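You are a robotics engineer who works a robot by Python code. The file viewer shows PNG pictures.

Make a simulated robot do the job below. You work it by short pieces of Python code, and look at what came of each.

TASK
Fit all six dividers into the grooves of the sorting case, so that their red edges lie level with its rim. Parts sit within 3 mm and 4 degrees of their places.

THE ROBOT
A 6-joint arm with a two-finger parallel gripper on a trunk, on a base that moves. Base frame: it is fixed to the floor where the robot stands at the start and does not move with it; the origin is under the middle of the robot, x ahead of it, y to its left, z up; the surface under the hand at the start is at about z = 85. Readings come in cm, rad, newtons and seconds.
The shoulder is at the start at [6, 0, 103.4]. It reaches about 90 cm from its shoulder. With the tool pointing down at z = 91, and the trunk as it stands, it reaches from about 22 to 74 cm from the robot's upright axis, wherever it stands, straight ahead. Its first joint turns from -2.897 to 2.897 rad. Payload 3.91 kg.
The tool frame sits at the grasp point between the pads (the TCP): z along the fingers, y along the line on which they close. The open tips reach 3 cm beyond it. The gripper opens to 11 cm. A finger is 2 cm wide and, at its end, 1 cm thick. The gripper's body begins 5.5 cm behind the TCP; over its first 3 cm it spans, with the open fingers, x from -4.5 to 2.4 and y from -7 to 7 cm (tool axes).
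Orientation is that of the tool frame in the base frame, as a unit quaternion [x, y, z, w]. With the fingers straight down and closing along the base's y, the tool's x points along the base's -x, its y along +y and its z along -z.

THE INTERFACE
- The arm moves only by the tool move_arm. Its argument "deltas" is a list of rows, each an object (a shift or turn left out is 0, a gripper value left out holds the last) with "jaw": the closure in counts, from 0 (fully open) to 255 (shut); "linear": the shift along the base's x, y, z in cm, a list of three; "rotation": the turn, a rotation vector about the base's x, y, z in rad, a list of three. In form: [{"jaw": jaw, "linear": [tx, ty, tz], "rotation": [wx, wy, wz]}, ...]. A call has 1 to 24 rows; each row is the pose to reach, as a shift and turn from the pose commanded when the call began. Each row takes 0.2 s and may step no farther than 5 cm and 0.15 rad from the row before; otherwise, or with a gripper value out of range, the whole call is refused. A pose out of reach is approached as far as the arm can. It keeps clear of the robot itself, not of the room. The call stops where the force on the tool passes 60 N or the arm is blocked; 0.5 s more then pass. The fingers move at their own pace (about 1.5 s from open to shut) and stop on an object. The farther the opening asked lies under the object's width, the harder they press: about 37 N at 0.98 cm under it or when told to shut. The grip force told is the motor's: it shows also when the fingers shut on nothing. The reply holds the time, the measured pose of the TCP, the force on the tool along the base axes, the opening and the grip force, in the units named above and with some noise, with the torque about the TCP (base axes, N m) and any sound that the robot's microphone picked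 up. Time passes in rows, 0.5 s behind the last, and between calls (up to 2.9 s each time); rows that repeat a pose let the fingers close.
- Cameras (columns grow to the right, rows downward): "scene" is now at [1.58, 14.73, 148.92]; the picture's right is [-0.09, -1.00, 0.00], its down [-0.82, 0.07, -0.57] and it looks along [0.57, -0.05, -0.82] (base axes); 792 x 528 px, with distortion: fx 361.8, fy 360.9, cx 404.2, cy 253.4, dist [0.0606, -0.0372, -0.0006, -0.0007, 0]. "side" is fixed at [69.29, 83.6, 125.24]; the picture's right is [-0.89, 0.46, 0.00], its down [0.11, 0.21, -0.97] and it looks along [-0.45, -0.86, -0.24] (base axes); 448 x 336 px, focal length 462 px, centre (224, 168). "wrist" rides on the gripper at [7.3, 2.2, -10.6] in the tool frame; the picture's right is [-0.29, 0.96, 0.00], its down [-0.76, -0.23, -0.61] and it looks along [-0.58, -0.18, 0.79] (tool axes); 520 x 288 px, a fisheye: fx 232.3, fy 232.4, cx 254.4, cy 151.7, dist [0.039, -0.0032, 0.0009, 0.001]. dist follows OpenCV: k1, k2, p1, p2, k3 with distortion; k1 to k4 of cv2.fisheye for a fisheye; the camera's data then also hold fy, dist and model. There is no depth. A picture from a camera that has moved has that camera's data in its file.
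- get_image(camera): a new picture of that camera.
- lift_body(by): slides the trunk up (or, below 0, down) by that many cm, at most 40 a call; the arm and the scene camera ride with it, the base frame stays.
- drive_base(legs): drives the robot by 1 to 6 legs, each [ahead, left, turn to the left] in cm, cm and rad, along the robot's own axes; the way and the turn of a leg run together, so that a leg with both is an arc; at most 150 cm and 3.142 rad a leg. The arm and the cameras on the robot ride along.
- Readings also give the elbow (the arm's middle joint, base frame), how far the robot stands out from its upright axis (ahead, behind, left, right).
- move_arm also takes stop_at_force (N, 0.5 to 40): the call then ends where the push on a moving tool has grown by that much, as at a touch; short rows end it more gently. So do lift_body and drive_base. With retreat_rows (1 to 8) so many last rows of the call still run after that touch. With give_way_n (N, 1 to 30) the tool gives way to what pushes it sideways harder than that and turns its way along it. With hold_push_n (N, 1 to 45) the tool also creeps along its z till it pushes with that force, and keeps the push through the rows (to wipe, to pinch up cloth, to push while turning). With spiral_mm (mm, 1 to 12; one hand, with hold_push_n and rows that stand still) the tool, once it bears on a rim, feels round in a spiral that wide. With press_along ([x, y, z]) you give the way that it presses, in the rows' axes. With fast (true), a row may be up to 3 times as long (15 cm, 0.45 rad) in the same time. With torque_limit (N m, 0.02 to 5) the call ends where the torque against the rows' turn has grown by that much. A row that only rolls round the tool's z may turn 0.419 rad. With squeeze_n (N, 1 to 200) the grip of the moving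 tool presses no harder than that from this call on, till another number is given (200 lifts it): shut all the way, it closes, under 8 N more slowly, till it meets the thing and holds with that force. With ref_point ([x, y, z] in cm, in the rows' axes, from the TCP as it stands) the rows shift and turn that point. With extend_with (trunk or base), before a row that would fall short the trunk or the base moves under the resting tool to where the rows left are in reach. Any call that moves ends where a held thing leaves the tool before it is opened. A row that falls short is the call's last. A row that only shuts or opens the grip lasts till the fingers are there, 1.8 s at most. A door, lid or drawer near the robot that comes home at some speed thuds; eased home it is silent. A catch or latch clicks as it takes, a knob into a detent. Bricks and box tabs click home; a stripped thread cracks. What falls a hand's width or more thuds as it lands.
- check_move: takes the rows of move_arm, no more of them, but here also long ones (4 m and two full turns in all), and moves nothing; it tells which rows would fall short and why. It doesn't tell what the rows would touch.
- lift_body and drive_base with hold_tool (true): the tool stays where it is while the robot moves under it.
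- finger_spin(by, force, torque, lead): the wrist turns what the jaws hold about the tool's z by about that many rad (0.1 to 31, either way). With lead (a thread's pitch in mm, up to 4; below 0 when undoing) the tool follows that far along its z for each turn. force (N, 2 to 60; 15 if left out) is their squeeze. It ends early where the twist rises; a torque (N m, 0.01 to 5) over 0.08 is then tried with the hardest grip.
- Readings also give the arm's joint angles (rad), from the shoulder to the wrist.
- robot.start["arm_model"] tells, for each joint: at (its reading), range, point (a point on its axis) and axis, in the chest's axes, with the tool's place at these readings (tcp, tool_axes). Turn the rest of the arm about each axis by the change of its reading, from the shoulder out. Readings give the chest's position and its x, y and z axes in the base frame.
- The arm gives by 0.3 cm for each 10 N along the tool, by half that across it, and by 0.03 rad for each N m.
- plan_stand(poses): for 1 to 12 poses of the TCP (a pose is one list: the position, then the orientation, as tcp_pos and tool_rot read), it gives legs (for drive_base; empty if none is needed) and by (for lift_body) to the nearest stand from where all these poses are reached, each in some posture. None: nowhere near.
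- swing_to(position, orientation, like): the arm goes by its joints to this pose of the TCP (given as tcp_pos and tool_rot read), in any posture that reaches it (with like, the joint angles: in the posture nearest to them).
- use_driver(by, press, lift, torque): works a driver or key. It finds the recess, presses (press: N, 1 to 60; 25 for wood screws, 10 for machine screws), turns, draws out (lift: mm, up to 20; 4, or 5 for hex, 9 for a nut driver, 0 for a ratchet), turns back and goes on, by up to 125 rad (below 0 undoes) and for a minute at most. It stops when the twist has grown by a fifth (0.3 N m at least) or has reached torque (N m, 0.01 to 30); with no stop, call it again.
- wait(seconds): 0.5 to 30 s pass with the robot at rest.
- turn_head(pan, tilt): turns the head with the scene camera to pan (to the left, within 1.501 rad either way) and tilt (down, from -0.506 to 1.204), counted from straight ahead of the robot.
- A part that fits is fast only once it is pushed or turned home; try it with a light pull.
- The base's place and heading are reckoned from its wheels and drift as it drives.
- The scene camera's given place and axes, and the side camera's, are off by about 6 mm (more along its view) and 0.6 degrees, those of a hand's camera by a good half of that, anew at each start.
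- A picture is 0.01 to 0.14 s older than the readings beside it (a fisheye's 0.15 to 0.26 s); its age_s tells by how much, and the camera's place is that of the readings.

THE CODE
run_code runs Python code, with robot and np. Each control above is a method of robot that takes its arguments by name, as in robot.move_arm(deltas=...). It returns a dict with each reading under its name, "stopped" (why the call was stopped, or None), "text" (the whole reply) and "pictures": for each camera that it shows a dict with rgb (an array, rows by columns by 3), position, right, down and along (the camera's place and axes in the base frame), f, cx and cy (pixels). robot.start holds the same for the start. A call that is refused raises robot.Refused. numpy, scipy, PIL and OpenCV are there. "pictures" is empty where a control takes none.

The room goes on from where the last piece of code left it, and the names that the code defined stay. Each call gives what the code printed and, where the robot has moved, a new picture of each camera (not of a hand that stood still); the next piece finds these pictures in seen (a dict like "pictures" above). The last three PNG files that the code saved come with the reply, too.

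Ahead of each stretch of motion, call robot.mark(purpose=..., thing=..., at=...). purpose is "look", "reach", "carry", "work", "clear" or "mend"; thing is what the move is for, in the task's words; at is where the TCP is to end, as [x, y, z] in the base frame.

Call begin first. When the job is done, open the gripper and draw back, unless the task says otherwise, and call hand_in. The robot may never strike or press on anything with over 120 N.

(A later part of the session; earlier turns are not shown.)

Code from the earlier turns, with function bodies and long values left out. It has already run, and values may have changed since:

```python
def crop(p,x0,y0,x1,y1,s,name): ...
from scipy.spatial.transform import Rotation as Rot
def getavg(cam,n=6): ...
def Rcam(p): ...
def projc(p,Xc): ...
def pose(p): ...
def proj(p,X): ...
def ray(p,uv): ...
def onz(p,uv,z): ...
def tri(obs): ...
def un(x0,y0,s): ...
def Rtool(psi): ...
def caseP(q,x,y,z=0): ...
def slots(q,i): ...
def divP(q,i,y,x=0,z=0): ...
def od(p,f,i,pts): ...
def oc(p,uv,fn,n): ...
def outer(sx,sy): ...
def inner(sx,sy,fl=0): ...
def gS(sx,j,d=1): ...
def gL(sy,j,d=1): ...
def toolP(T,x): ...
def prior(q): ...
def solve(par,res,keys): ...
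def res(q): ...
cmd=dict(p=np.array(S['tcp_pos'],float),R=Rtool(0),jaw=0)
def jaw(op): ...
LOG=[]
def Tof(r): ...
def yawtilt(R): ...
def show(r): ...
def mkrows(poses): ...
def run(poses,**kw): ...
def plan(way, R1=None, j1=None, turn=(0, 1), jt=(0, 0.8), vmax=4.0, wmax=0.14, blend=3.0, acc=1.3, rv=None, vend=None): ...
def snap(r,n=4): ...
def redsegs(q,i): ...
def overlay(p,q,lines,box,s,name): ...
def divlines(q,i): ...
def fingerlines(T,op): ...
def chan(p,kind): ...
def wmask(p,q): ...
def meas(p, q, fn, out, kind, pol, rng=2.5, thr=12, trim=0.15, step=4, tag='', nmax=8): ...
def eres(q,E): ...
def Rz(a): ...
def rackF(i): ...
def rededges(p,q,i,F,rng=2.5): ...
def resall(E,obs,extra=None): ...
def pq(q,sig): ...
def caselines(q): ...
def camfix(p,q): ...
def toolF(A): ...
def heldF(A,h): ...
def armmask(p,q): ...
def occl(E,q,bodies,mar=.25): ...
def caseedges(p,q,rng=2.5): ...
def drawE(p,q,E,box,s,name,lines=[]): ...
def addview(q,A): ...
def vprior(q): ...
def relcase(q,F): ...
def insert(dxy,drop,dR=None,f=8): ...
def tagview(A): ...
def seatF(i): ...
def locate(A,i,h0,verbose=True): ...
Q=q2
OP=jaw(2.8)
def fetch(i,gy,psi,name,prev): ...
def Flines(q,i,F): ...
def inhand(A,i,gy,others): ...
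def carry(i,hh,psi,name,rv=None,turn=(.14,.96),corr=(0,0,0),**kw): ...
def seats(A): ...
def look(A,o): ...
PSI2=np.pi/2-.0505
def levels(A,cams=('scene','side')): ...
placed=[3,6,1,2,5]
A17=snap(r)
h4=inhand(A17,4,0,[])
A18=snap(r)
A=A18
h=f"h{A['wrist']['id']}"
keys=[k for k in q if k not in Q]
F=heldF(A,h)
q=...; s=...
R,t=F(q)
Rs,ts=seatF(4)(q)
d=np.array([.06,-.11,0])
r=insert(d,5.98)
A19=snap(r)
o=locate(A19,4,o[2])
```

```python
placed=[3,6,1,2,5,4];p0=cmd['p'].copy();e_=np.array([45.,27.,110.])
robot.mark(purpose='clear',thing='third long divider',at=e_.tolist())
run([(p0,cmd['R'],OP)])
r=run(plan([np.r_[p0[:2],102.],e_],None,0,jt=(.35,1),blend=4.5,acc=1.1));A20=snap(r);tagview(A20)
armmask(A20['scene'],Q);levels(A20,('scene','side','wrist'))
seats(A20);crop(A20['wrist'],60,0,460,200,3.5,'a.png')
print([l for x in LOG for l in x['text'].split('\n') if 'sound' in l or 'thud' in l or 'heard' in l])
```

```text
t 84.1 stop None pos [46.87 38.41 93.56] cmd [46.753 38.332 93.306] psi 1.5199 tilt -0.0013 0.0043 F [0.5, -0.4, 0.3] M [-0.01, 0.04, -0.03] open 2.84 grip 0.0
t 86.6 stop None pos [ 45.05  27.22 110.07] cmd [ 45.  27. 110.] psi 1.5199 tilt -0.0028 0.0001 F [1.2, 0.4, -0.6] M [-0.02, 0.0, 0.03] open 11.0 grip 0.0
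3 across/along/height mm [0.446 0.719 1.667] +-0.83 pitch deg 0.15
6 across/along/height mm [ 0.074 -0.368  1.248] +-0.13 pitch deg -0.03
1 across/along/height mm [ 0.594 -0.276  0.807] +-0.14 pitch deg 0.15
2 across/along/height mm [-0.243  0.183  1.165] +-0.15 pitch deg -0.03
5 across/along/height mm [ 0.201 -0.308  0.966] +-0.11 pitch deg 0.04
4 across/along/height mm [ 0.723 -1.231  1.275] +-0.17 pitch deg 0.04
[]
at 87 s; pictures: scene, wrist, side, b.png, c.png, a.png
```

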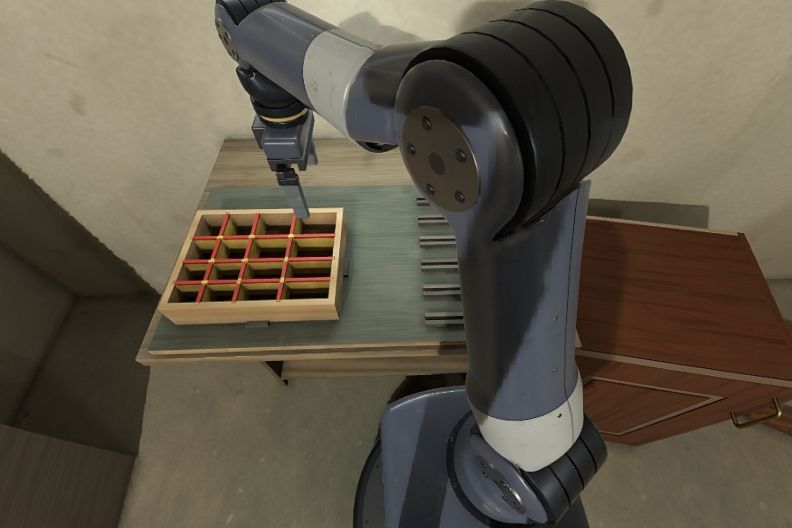

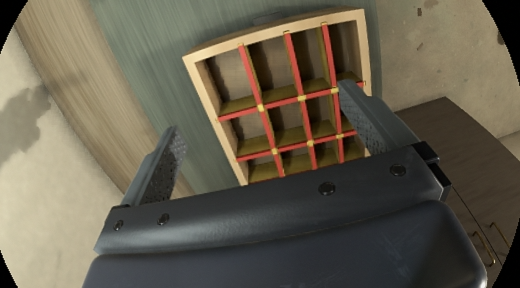

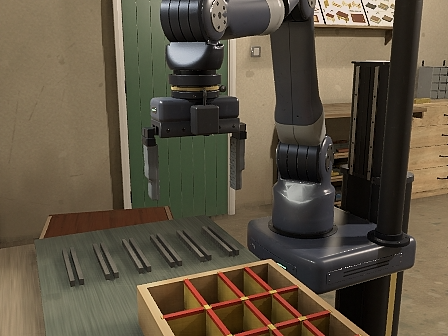

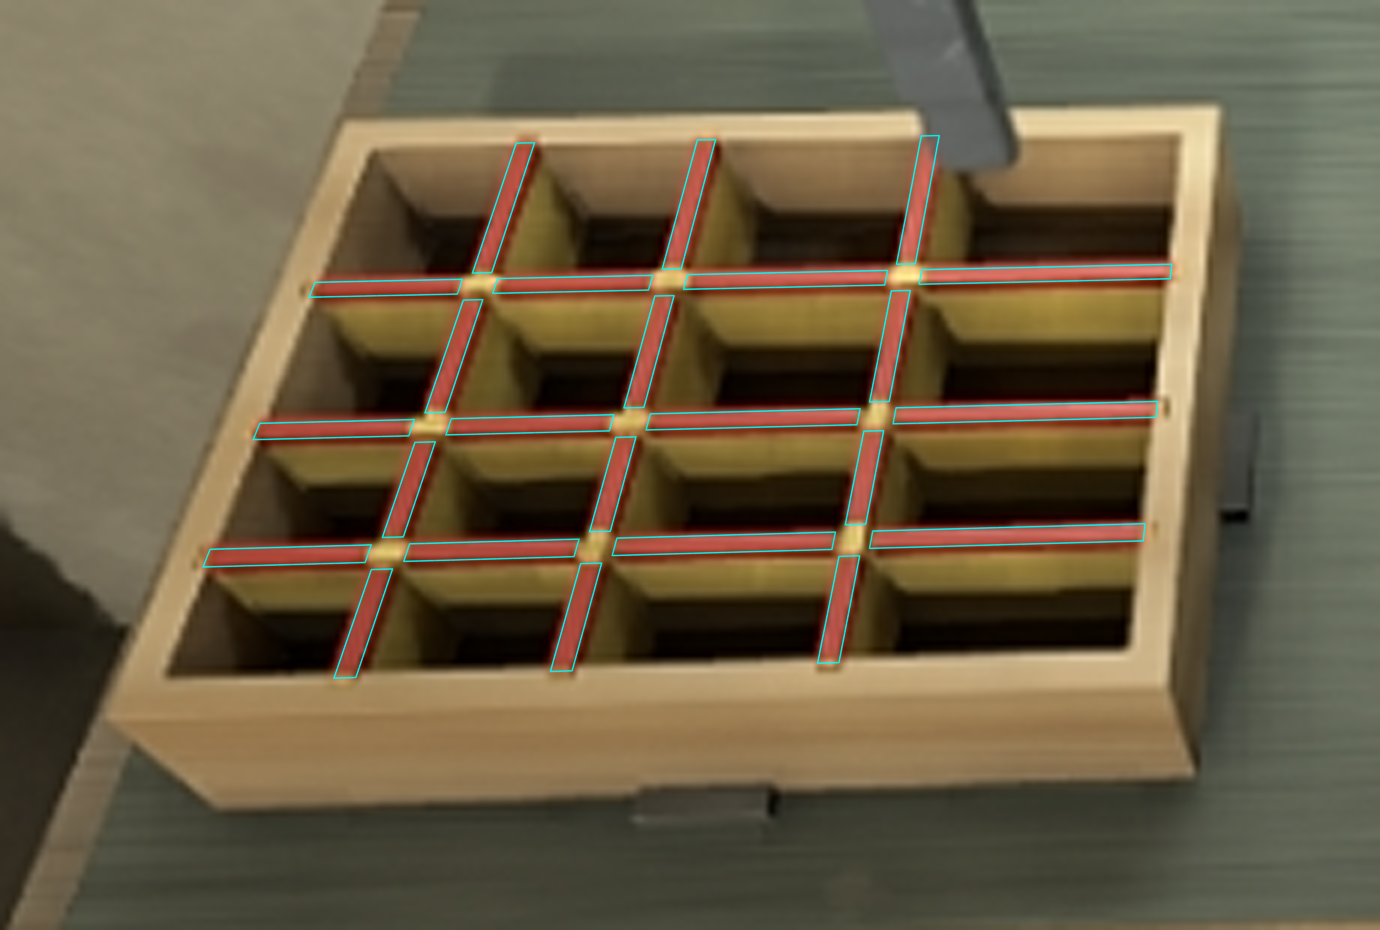

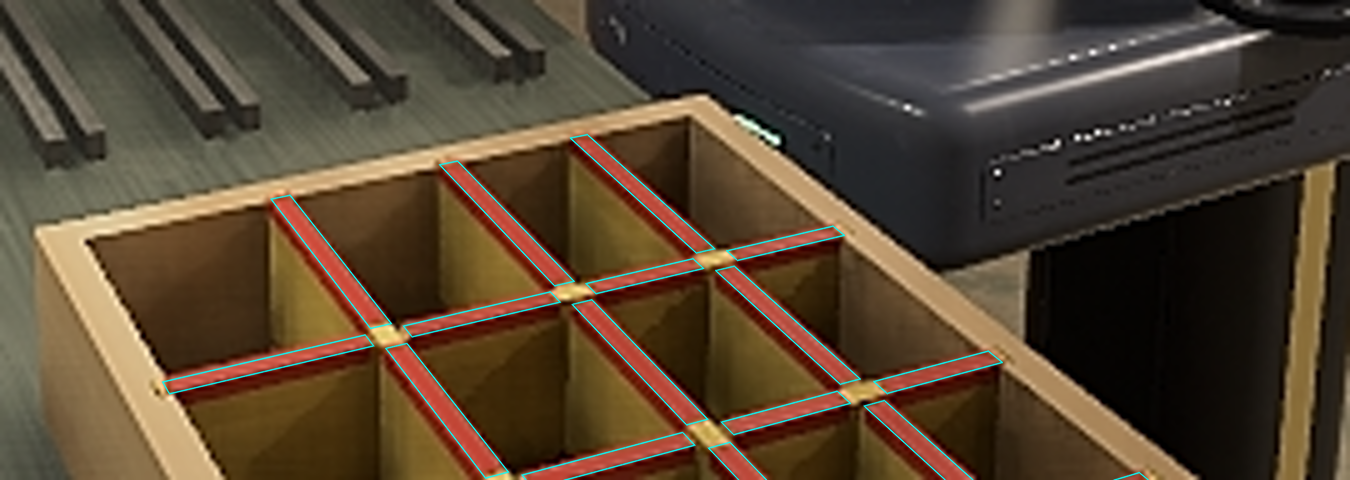

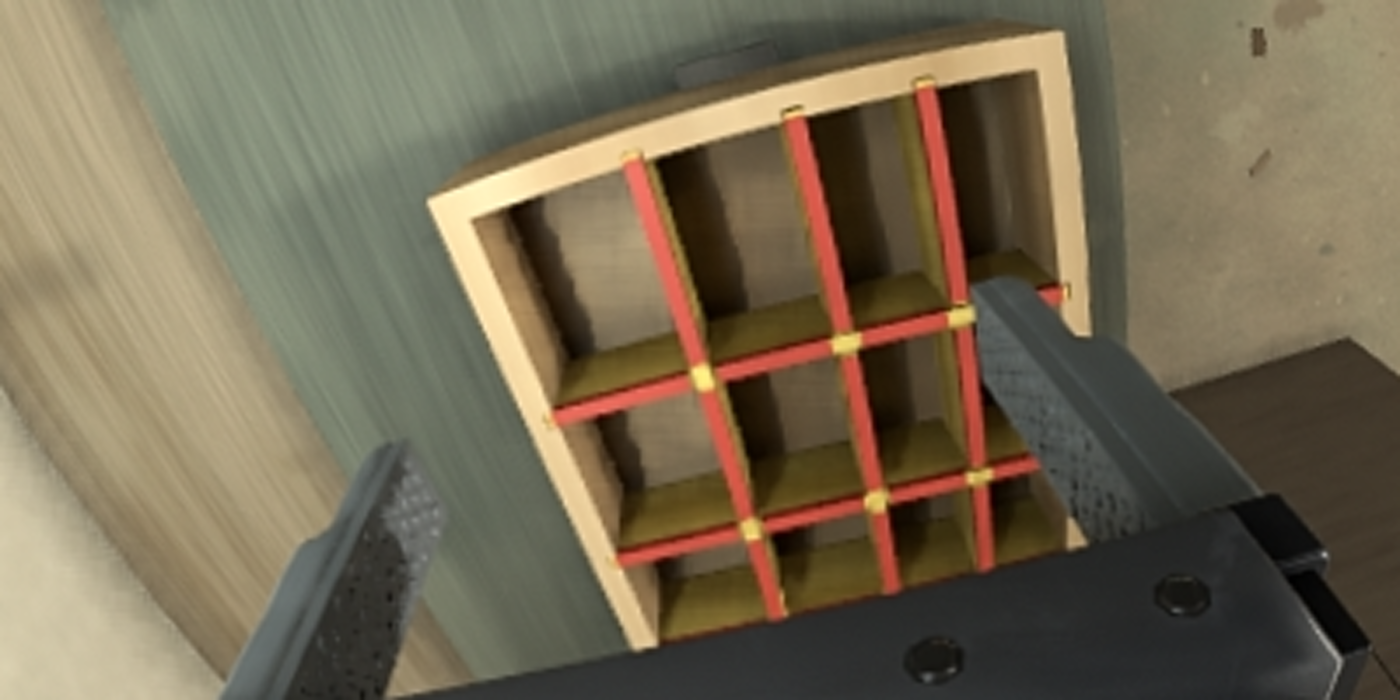

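Request:
hand_in()

```text
Handed in.
```

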